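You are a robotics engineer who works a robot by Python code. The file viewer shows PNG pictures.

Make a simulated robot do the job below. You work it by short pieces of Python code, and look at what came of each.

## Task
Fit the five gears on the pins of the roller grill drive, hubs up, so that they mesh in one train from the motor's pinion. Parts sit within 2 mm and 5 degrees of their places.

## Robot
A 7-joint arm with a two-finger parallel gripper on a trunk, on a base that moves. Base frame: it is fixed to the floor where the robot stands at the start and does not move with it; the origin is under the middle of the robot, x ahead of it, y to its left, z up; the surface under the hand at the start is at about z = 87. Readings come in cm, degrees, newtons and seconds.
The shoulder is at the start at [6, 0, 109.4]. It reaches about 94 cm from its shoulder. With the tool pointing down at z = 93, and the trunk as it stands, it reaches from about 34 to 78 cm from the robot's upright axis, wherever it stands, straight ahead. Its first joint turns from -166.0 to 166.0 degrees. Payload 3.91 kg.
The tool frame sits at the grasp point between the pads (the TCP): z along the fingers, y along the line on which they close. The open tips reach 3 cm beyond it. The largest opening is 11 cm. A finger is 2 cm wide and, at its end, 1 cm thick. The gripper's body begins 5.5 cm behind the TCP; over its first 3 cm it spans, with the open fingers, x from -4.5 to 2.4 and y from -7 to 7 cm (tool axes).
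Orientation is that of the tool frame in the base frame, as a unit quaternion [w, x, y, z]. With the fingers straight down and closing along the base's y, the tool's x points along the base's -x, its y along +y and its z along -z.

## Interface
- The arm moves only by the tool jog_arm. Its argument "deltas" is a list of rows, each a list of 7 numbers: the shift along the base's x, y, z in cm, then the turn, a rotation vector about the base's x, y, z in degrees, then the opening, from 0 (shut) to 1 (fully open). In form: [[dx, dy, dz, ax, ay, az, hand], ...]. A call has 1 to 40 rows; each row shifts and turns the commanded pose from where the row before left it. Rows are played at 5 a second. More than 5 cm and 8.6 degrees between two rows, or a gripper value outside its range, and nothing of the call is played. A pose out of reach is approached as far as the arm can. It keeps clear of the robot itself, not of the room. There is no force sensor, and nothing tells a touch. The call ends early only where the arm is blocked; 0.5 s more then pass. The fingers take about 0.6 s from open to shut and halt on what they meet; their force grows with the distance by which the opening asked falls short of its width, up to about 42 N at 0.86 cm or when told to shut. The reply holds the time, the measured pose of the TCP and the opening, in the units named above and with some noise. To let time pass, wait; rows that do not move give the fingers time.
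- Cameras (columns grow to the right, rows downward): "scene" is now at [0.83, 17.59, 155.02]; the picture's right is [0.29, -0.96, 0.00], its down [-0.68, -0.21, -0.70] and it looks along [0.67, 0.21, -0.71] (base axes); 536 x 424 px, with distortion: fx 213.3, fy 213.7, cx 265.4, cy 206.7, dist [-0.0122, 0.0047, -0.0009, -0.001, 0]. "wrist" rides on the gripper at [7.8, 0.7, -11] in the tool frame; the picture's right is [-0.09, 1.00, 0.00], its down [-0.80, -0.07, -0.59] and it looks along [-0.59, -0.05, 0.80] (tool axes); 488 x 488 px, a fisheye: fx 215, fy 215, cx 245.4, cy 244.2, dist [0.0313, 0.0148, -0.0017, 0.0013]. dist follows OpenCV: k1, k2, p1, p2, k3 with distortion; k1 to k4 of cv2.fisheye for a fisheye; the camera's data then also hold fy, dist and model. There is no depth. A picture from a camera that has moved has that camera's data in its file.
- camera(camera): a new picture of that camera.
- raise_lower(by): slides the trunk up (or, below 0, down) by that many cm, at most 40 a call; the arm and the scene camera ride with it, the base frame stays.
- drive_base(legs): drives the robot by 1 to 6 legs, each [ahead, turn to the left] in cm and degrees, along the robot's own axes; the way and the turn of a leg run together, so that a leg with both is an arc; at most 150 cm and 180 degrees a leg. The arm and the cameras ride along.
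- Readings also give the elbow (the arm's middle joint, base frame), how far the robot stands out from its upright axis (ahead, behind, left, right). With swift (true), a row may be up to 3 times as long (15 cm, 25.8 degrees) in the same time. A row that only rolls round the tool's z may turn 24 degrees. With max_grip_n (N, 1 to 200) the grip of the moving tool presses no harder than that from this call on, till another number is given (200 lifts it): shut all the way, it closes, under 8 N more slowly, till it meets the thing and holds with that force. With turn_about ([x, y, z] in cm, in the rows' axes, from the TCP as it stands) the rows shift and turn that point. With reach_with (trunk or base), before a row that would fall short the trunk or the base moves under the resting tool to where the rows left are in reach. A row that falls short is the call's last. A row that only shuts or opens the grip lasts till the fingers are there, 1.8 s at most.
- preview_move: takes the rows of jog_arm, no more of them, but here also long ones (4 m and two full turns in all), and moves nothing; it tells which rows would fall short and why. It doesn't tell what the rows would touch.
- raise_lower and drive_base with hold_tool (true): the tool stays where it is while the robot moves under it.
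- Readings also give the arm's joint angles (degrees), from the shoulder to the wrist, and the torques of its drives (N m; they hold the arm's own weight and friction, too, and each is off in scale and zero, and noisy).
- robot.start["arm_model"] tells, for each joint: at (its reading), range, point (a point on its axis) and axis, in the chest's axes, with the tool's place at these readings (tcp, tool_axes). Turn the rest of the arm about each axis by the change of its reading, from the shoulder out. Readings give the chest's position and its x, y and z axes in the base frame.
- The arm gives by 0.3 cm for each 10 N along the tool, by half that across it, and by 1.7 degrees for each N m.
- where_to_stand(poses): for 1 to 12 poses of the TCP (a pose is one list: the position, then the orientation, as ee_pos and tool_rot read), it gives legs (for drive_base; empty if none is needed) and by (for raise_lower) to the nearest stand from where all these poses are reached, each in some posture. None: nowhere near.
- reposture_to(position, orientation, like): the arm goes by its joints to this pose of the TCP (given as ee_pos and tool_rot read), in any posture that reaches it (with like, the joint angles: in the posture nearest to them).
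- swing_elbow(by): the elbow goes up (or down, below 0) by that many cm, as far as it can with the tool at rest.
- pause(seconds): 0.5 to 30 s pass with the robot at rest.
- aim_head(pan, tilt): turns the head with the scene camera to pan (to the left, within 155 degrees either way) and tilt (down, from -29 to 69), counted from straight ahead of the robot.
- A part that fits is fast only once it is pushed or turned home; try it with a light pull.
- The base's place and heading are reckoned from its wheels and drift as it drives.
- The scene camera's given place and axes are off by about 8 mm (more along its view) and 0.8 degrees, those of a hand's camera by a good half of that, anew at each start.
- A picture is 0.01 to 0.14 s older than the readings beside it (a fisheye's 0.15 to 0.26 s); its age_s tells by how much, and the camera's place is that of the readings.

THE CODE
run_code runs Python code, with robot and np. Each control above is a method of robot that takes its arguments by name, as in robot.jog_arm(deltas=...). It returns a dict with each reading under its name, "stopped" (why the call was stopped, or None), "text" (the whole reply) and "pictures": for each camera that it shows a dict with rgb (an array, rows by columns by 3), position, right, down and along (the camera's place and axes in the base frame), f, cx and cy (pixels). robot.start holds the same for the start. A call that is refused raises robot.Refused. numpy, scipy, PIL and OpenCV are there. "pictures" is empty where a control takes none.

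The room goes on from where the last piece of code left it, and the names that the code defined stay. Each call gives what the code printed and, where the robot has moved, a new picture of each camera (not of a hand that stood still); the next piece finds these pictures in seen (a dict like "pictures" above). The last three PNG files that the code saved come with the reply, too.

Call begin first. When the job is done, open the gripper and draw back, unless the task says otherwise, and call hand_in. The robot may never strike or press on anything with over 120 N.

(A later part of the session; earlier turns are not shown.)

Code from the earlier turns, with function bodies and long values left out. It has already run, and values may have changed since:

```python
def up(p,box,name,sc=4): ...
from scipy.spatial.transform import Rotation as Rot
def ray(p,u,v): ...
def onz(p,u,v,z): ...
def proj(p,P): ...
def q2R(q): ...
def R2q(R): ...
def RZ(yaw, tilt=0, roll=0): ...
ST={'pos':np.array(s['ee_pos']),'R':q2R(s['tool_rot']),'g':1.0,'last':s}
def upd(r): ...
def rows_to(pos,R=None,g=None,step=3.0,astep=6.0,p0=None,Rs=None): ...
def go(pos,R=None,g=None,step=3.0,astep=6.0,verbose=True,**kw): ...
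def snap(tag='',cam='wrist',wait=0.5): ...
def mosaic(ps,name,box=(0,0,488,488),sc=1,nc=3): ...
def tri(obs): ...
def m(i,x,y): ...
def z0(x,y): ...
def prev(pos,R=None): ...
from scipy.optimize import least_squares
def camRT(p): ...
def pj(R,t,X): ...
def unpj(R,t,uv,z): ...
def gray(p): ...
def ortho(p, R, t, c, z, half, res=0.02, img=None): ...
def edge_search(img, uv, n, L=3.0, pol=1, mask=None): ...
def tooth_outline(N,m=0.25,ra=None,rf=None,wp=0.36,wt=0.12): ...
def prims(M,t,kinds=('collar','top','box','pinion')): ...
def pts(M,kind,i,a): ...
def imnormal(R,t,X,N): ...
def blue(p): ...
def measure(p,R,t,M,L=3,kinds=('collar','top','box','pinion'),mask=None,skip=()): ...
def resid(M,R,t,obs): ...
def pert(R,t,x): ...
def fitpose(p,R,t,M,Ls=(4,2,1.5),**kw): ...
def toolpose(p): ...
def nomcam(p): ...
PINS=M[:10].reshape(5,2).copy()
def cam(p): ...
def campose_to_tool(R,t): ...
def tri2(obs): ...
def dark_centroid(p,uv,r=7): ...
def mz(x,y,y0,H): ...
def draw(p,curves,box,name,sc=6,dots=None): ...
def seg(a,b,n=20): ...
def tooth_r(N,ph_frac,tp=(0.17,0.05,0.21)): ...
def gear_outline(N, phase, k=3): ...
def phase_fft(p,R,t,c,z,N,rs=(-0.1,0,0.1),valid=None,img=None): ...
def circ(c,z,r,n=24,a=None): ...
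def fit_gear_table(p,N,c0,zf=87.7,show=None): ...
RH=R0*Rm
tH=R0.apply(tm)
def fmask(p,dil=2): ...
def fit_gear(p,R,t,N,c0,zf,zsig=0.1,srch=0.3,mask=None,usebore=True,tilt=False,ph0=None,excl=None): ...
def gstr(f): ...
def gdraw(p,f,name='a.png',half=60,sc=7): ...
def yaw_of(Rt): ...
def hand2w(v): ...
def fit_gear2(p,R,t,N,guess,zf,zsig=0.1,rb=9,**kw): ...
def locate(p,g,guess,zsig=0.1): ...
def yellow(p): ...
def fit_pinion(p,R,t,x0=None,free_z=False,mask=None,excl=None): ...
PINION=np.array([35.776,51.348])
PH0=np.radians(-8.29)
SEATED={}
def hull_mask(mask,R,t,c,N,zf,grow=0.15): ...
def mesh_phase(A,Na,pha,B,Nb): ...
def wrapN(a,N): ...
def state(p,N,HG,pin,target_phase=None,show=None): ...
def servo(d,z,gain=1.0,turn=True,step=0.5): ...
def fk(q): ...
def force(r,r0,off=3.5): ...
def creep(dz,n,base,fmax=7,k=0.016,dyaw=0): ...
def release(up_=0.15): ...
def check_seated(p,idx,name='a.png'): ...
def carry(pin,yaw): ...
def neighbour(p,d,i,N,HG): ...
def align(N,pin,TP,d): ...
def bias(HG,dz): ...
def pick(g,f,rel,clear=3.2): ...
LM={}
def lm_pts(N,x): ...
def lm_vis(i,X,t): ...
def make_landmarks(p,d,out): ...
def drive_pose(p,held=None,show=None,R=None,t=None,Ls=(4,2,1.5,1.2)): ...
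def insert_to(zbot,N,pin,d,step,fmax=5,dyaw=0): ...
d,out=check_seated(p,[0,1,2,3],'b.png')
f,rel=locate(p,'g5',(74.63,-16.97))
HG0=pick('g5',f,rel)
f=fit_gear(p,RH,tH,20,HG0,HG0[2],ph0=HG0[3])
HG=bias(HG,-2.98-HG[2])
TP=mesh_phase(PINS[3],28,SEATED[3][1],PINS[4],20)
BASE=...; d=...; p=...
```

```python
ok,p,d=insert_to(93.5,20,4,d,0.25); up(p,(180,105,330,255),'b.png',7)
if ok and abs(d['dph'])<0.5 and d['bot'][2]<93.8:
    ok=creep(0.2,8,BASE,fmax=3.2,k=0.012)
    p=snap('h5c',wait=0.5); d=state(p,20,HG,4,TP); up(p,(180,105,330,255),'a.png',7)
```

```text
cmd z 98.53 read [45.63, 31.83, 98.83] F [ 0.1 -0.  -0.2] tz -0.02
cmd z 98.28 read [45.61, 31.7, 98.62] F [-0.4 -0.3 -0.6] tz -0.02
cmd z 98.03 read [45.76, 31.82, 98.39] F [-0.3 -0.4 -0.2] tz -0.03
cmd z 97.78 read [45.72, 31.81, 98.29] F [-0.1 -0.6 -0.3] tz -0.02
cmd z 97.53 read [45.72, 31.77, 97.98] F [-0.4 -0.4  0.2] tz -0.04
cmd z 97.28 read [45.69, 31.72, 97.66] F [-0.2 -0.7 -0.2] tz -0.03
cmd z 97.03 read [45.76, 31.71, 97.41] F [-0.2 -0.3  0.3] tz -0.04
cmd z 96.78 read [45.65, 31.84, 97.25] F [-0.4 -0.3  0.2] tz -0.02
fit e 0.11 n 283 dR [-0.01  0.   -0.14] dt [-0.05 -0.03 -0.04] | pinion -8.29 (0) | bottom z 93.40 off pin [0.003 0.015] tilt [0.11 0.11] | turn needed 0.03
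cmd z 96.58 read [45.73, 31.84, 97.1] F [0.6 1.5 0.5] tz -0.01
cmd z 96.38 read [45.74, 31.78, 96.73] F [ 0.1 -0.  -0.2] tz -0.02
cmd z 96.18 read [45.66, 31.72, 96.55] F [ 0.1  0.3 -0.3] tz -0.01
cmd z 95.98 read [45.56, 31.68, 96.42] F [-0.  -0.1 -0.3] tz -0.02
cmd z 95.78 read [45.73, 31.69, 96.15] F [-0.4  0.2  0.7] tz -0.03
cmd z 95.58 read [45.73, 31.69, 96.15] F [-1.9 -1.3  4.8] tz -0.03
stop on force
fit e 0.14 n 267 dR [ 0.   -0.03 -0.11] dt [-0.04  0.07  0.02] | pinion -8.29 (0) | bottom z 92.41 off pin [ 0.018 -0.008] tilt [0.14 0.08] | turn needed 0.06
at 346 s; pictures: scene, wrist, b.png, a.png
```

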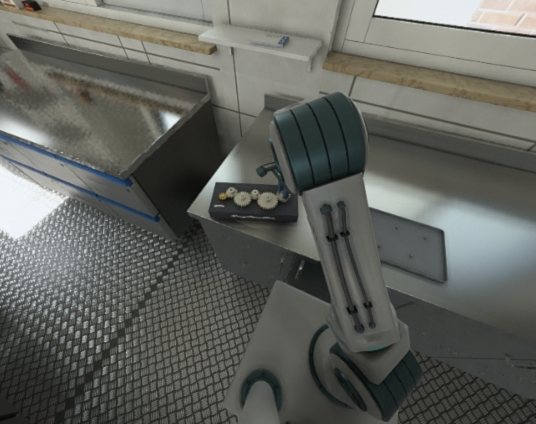

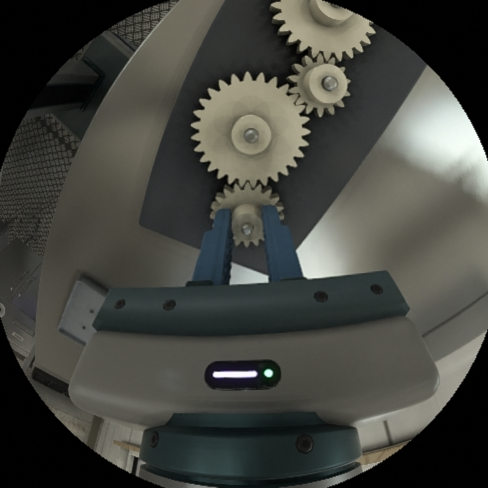

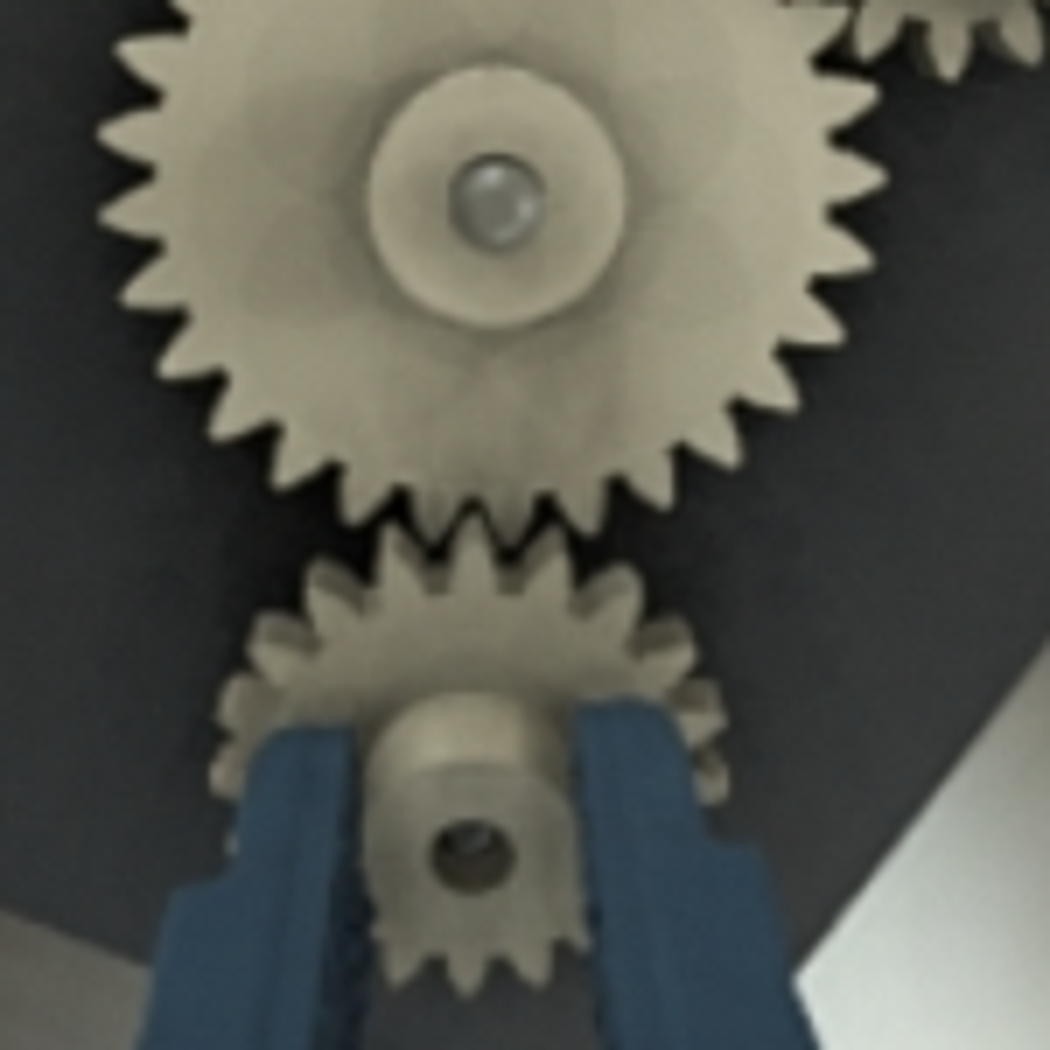

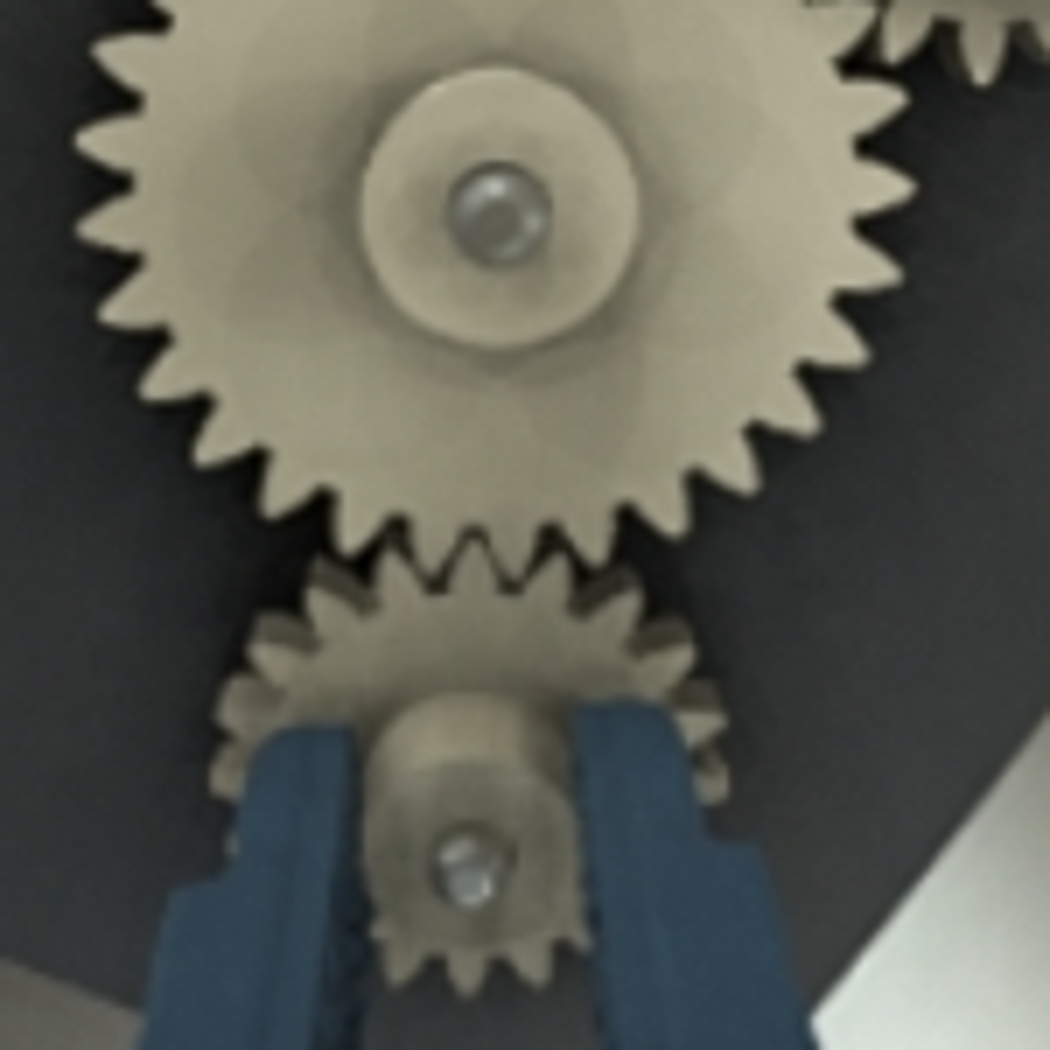

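```python
release(0.12)
SEATED[4]=(20,TP)
FV=[]
for i,(P,R) in enumerate([([47.5,42,103],RZ(22)),([40,39,103],RZ(22)),([44,49,103],RZ(22)),([48,33,103],RZ(22)),([41,40,103],RZ(22,22))]):
    go(P,R,g=1.0); FV.append(snap('fin%d'%i,wait=0.7))
d,out=check_seated(FV[0],[0,1,2,3,4],None)
for i in out: SEATED[i]=(SEATED[i][0],out[i]['x'][3])
LMs=dict(LM); LM.clear()
FP=[drive_pose(p) for p in FV]; print([(round(q['e'],2),q['n'],q['dt'].round(2)) for q in FP])
res={}
for i in range(5):
    N=SEATED[i][0]; x=np.r_[PINS[i],93.22,SEATED[i][1],0.02,0,0,0]
    def mod(x):
        o,n=gear_outline(N,x[3]); o=o*(1+x[5])+x[4]*n; Q=Rot.from_rotvec([x[6],x[7],0])
        return Q.apply(np.c_[o,0*o[:,0]])+x[:3],Q.apply(np.c_[n,0*o[:,0]])
    for L in(1.5,1.0):
        ob=[]
        for p,q in zip(FV,FP):
            X,Nn=mod(x); uv,n=imnormal(q['R'],q['t'],X,Nn); m,g,ok=edge_search(gray(p),uv,n,L,1,fmask(p)); ok&=(g>8)&lm_vis(i,X,q['t'])
            v=q['t']-X; ok&=(Nn*v).sum(1)/np.linalg.norm(v,axis=1)<0.1
            ob.append((q,m,n,ok))
        sol=least_squares(lambda y:np.concatenate([((pj(q['R'],q['t'],mod(y)[0])-m)*n).sum(1)[ok] for q,m,n,ok in ob]),x,loss='soft_l1',f_scale=0.3); x=sol.x
    res[i]=x; print('pin',i+1,N,'teeth: off',(x[:2]-PINS[i]).round(3),'face z %.2f'%x[2],'tilt',np.degrees(x[6:]).round(1),'e %.2f'%np.median(np.abs(sol.fun)))
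prevc,pn,pp=PINION,12,PH0
for i in range(5):
    N=SEATED[i][0]; print('mesh',i,'distance %.2f (nominal %.2f)'%(np.linalg.norm(res[i][:2]-prevc),(N+pn)*.125),'phase error mm %.2f'%(10*N*.125*wrapN(res[i][3]-mesh_phase(prevc,pn,pp,res[i][:2],N),N)))
    prevc,pn,pp=res[i][:2],N,res[i][3]
up(FV[0],(100,50,380,190),'a.png',5); up(FV[4],(90,30,400,190),'b.png',4)
```

```text
w 3.18
at [45.64, 31.71, 98.69] err [-0.22  0.18  0.49] [ 0.    0.   -0.01] w 3.18 t 349.3
at [45.7, 31.77, 100.86] err [-0.16  0.24  0.16] [ 0.    0.   -0.01] w 6.6 t 350.0
at [47.3, 42.38, 103.37] err [-0.2   0.38  0.37] [-0.09 -0.13  0.15] w 10.97 t 352.4
at [39.72, 39.51, 103.38] err [-0.28  0.51  0.38] [-0.09 -0.13 -0.21] w 10.97 t 354.2
at [43.94, 49.35, 103.46] err [-0.06  0.35  0.46] [-0.25  0.07 -0.21] w 10.97 t 356.1
at [47.65, 33.16, 103.61] err [-0.35  0.16  0.61] [-0.11 -0.02 -0.21] w 10.97 t 358.4
at [40.77, 40.14, 103.43] err [-0.23  0.14  0.43] [-0.   -0.07 -0.16] w 10.97 t 360.3
pose e 0.08 n 549 [-0.04 -0.05 -0.01] pinion -8.29
pin 1 c 38.714 49.338 z 93.380 ph 4.27 off 0.002 tilt -0.00 0.00 rb 0.410 n 59 e 0.05 off [-0.023 -0.086] dphase 0.05
pin 2 c 37.961 44.484 z 93.085 ph 5.64 off 0.028 tilt 0.00 0.00 rb 0.410 n 115 e 0.07 off [-0.042  0.03 ] dphase -0.03
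pin 3 c 41.455 41.137 z 93.253 ph -11.09 off 0.009 tilt -0.00 0.00 rb 0.410 n 53 e 0.05 off [-0.023 -0.043] dphase -0.05
pin 4 c 41.176 35.901 z 92.984 ph 0.63 off 0.042 tilt -0.00 -0.00 rb 0.410 n 135 e 0.09 off [-0.001 -0.028] dphase -0.05
pin 5 c 45.511 31.882 z 93.479 ph -5.90 off 0.001 tilt -0.00 -0.00 rb 0.410 n 102 e 0.09 off [-0.05   0.083] dphase -0.05
[(0.07, 184, array([-0.05, -0.08, -0.01])), (0.07, 131, array([ 0.01, -0.04, -0.04])), (0.09, 188, array([ 0.02, -0.07, -0.04])), (0.09, 174, array([ 0.01,  0.01, -0.03])), (0.07, 147, array([-0.01,  0.06,  0.04]))]
pin 1 16 teeth: off [-0.037 -0.04 ] face z 93.25 tilt [-0.  0.] e 0.07
pin 2 24 teeth: off [-0.033 -0.001] face z 93.23 tilt [ 0.1 -0.1] e 0.08
pin 3 14 teeth: off [-0.022 -0.042] face z 93.24 tilt [ 0.2 -1.1] e 0.09
pin 4 28 teeth: off [-0.017  0.006] face z 93.22 tilt [-0.2 -0.2] e 0.08
pin 5 20 teeth: off [ 0.015 -0.006] face z 93.25 tilt [-0.2 -0.2] e 0.08
mesh 0 distance 3.52 (nominal 3.50) phase error mm 0.42
mesh 1 distance 4.98 (nominal 5.00) phase error mm 0.07
mesh 2 distance 4.81 (nominal 4.75) phase error mm 0.33
mesh 3 distance 5.21 (nominal 5.25) phase error mm -0.04
mesh 4 distance 6.05 (nominal 6.00) phase error mm -0.18
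at 361 s; pictures: scene, wrist, a.png, b.png
```

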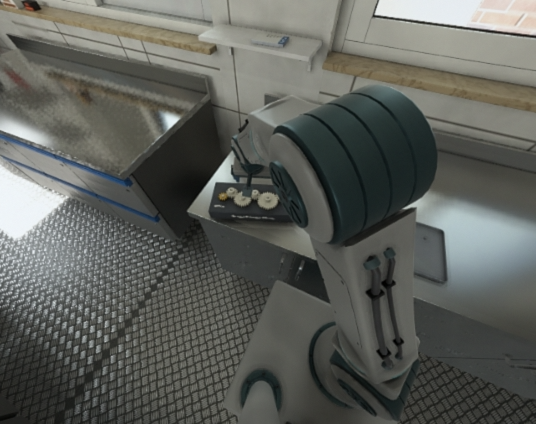

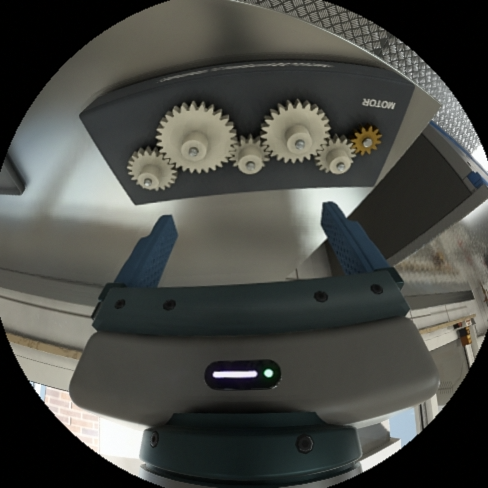

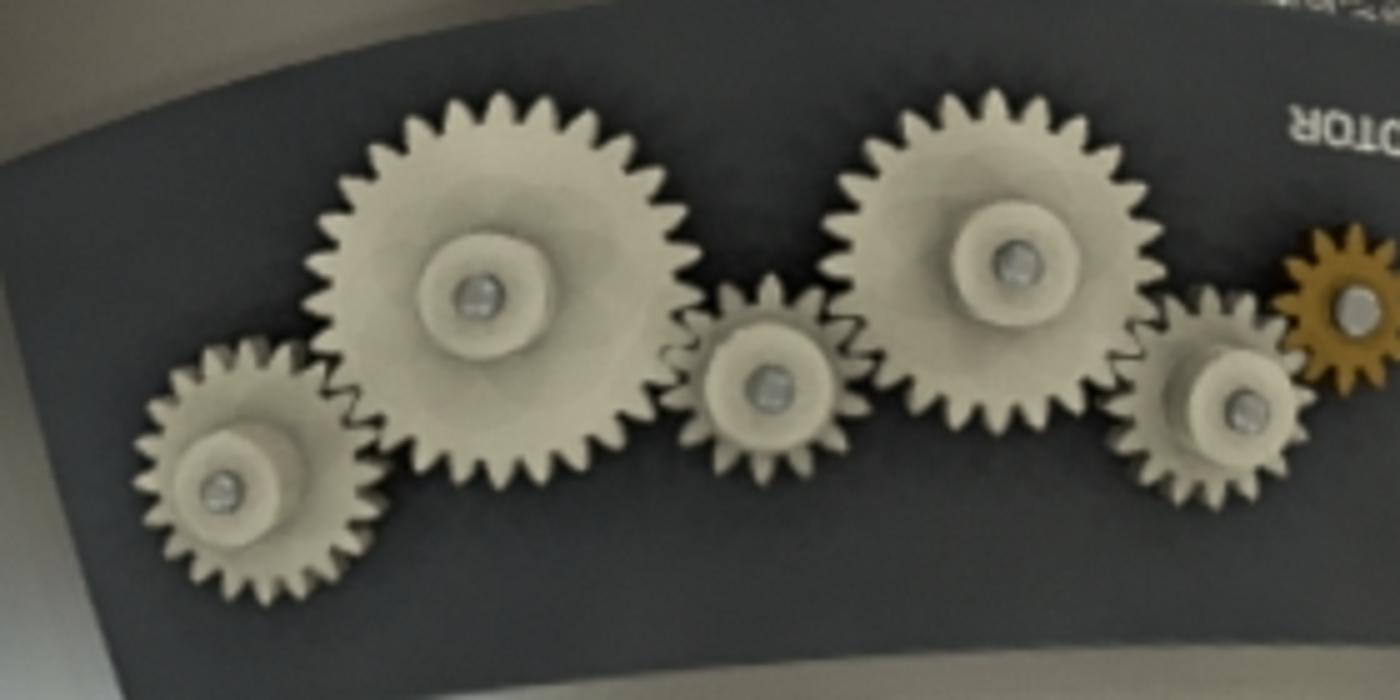

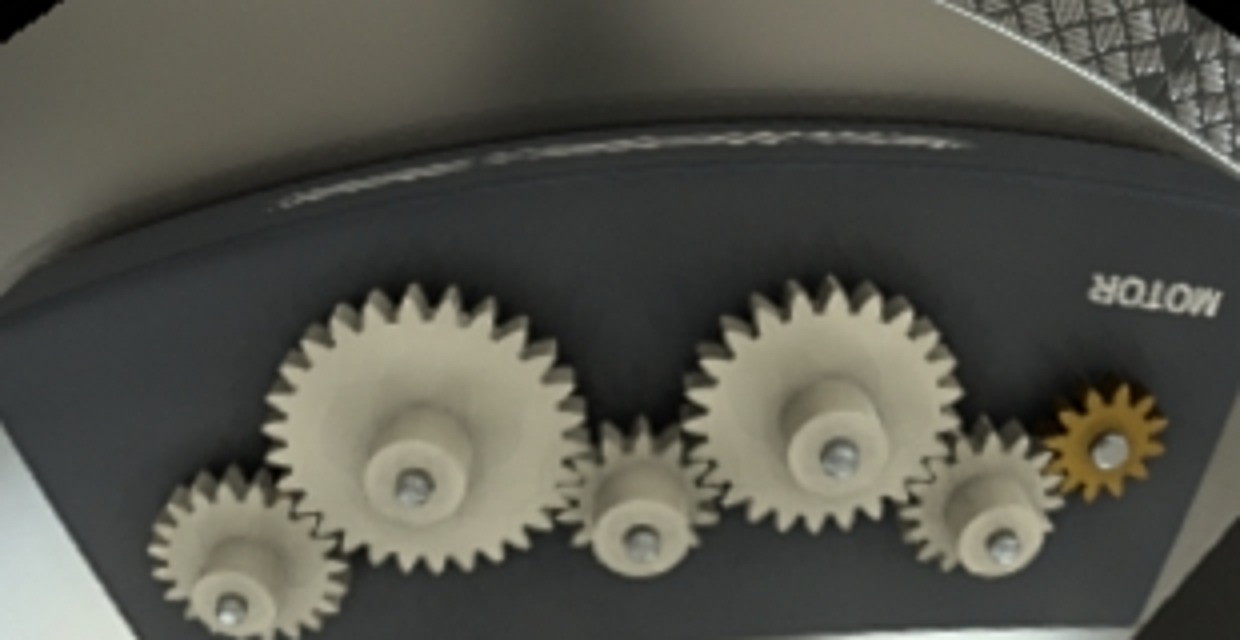

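```python
go([42,40,114],RZ(15)); p=snap('last',wait=0.6); up(p,(120,60,380,220),'b.png',5)
go([46,-5,119.6],RZ(0)); upd(robot.pause(seconds=1.5))
ps=robot.camera(camera='scene')['pictures']['scene']; up(ps,(170,130,460,290),'a.png',4)
print(ST['last']['text'])
```

```text
at [41.95, 40.31, 114.38] err [-0.05  0.31  0.38] [0.11 0.01 0.17] w 10.97 t 362.3
at [46.02, -4.95, 120.09] err [0.02 0.05 0.49] [0.11 0.11 0.23] w 10.97 t 366.7
time_s: 368.2
ee_pos: [46.04, -4.92, 120.08]
tool_rot: [-0.001, -0.002, 1.0, 0.0]
gripper_width: 10.97
joint angles: [-30.7, 3.8, -39.6, 104.1, 2.6, 73.1, -9.8]
joint torques: [0.0, -9.98, -0.18, -7.2, 0.0, -0.01, 0.03]
elbow: [11.88, 0.58, 147.53]
trunk travel left (down, up): [-53.9, 7.1]
robot x, y, heading: [-0.27, -0.18, -0.1]
stands out: [50.5, 25.0, 27.1, 25.8]
chest position: [-0.04, 0.09, 109.47]
chest axes: [[1.0, 0.0, 0.0], [0.0, 1.0, -0.0001], [0.0, 0.0001, 1.0]]
head pan, tilt: [25.0, 55.0]
at 368 s; pictures: scene, wrist, b.png, a.png
```

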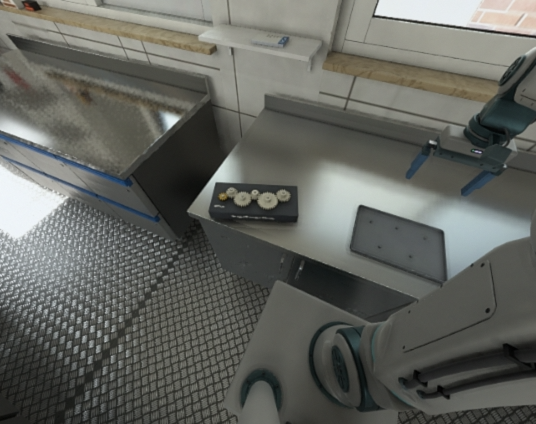

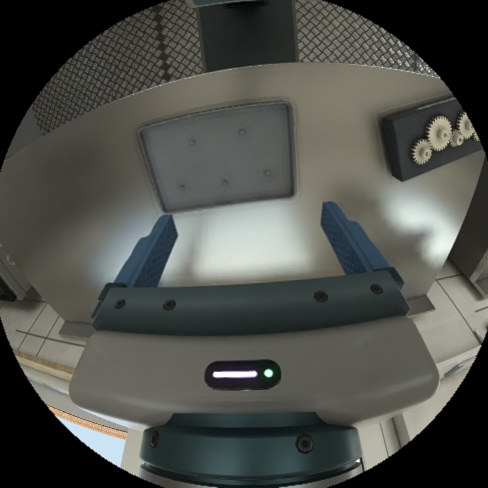

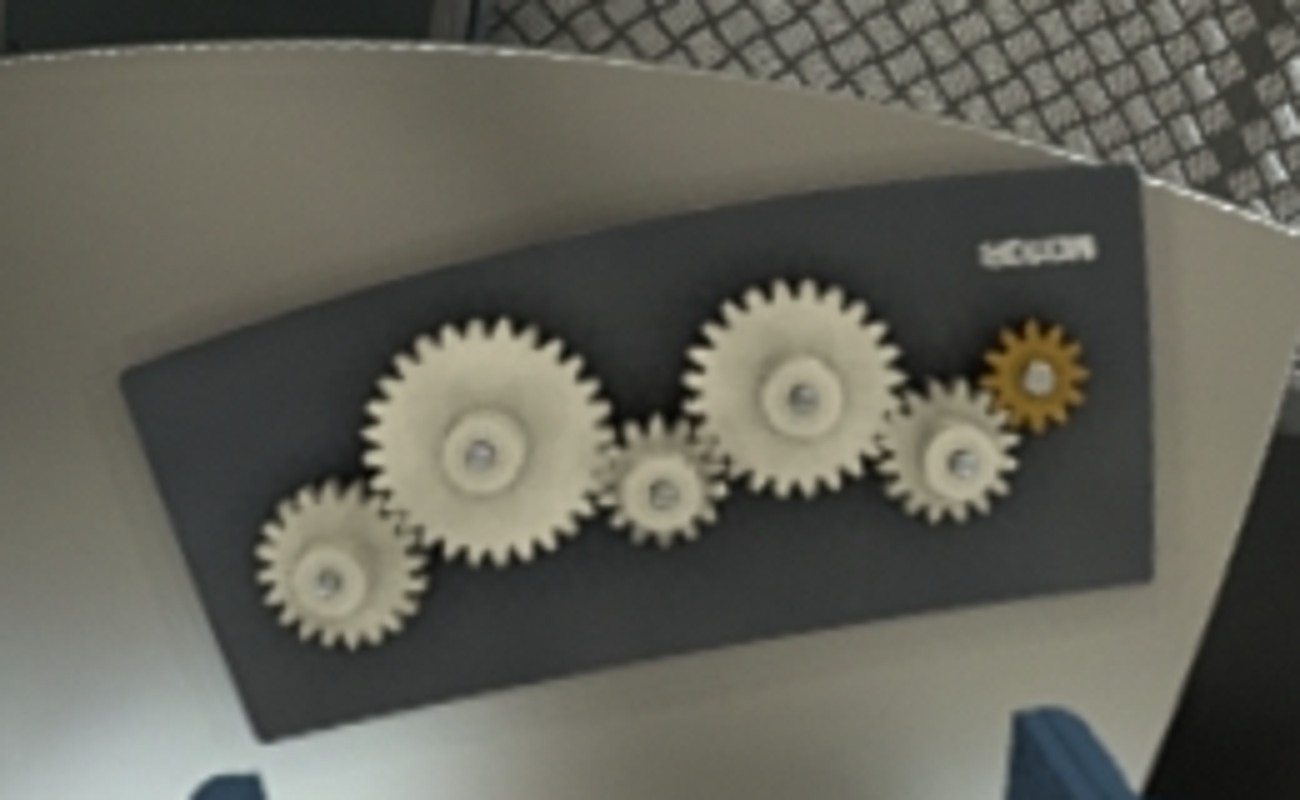

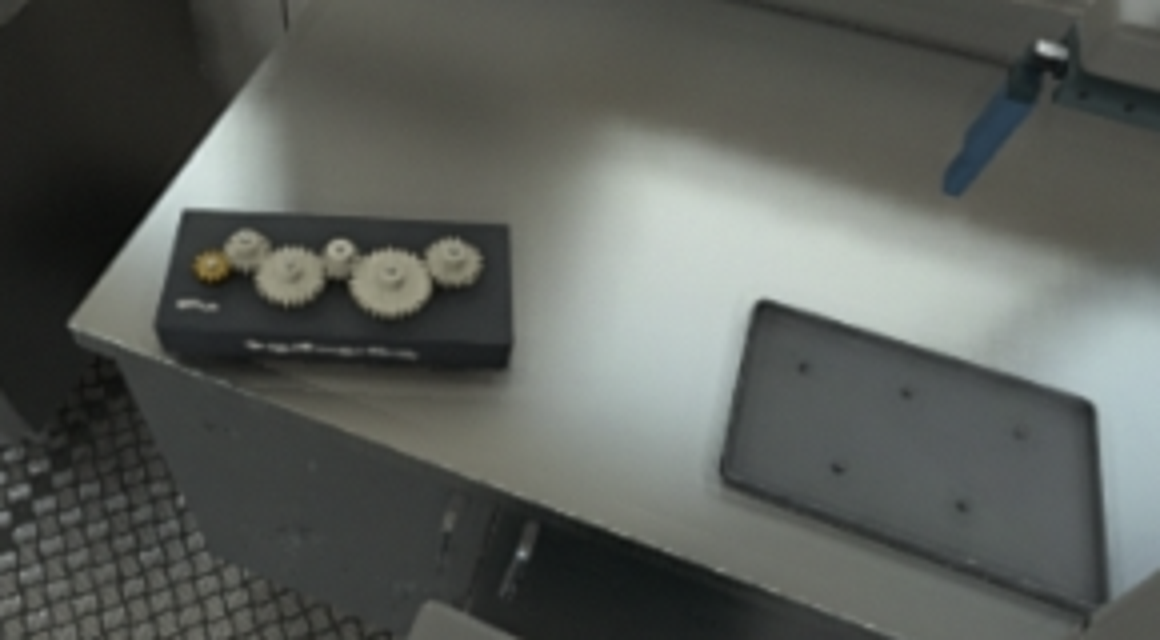

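Request:
hand_in()

```text
Handed in.
```

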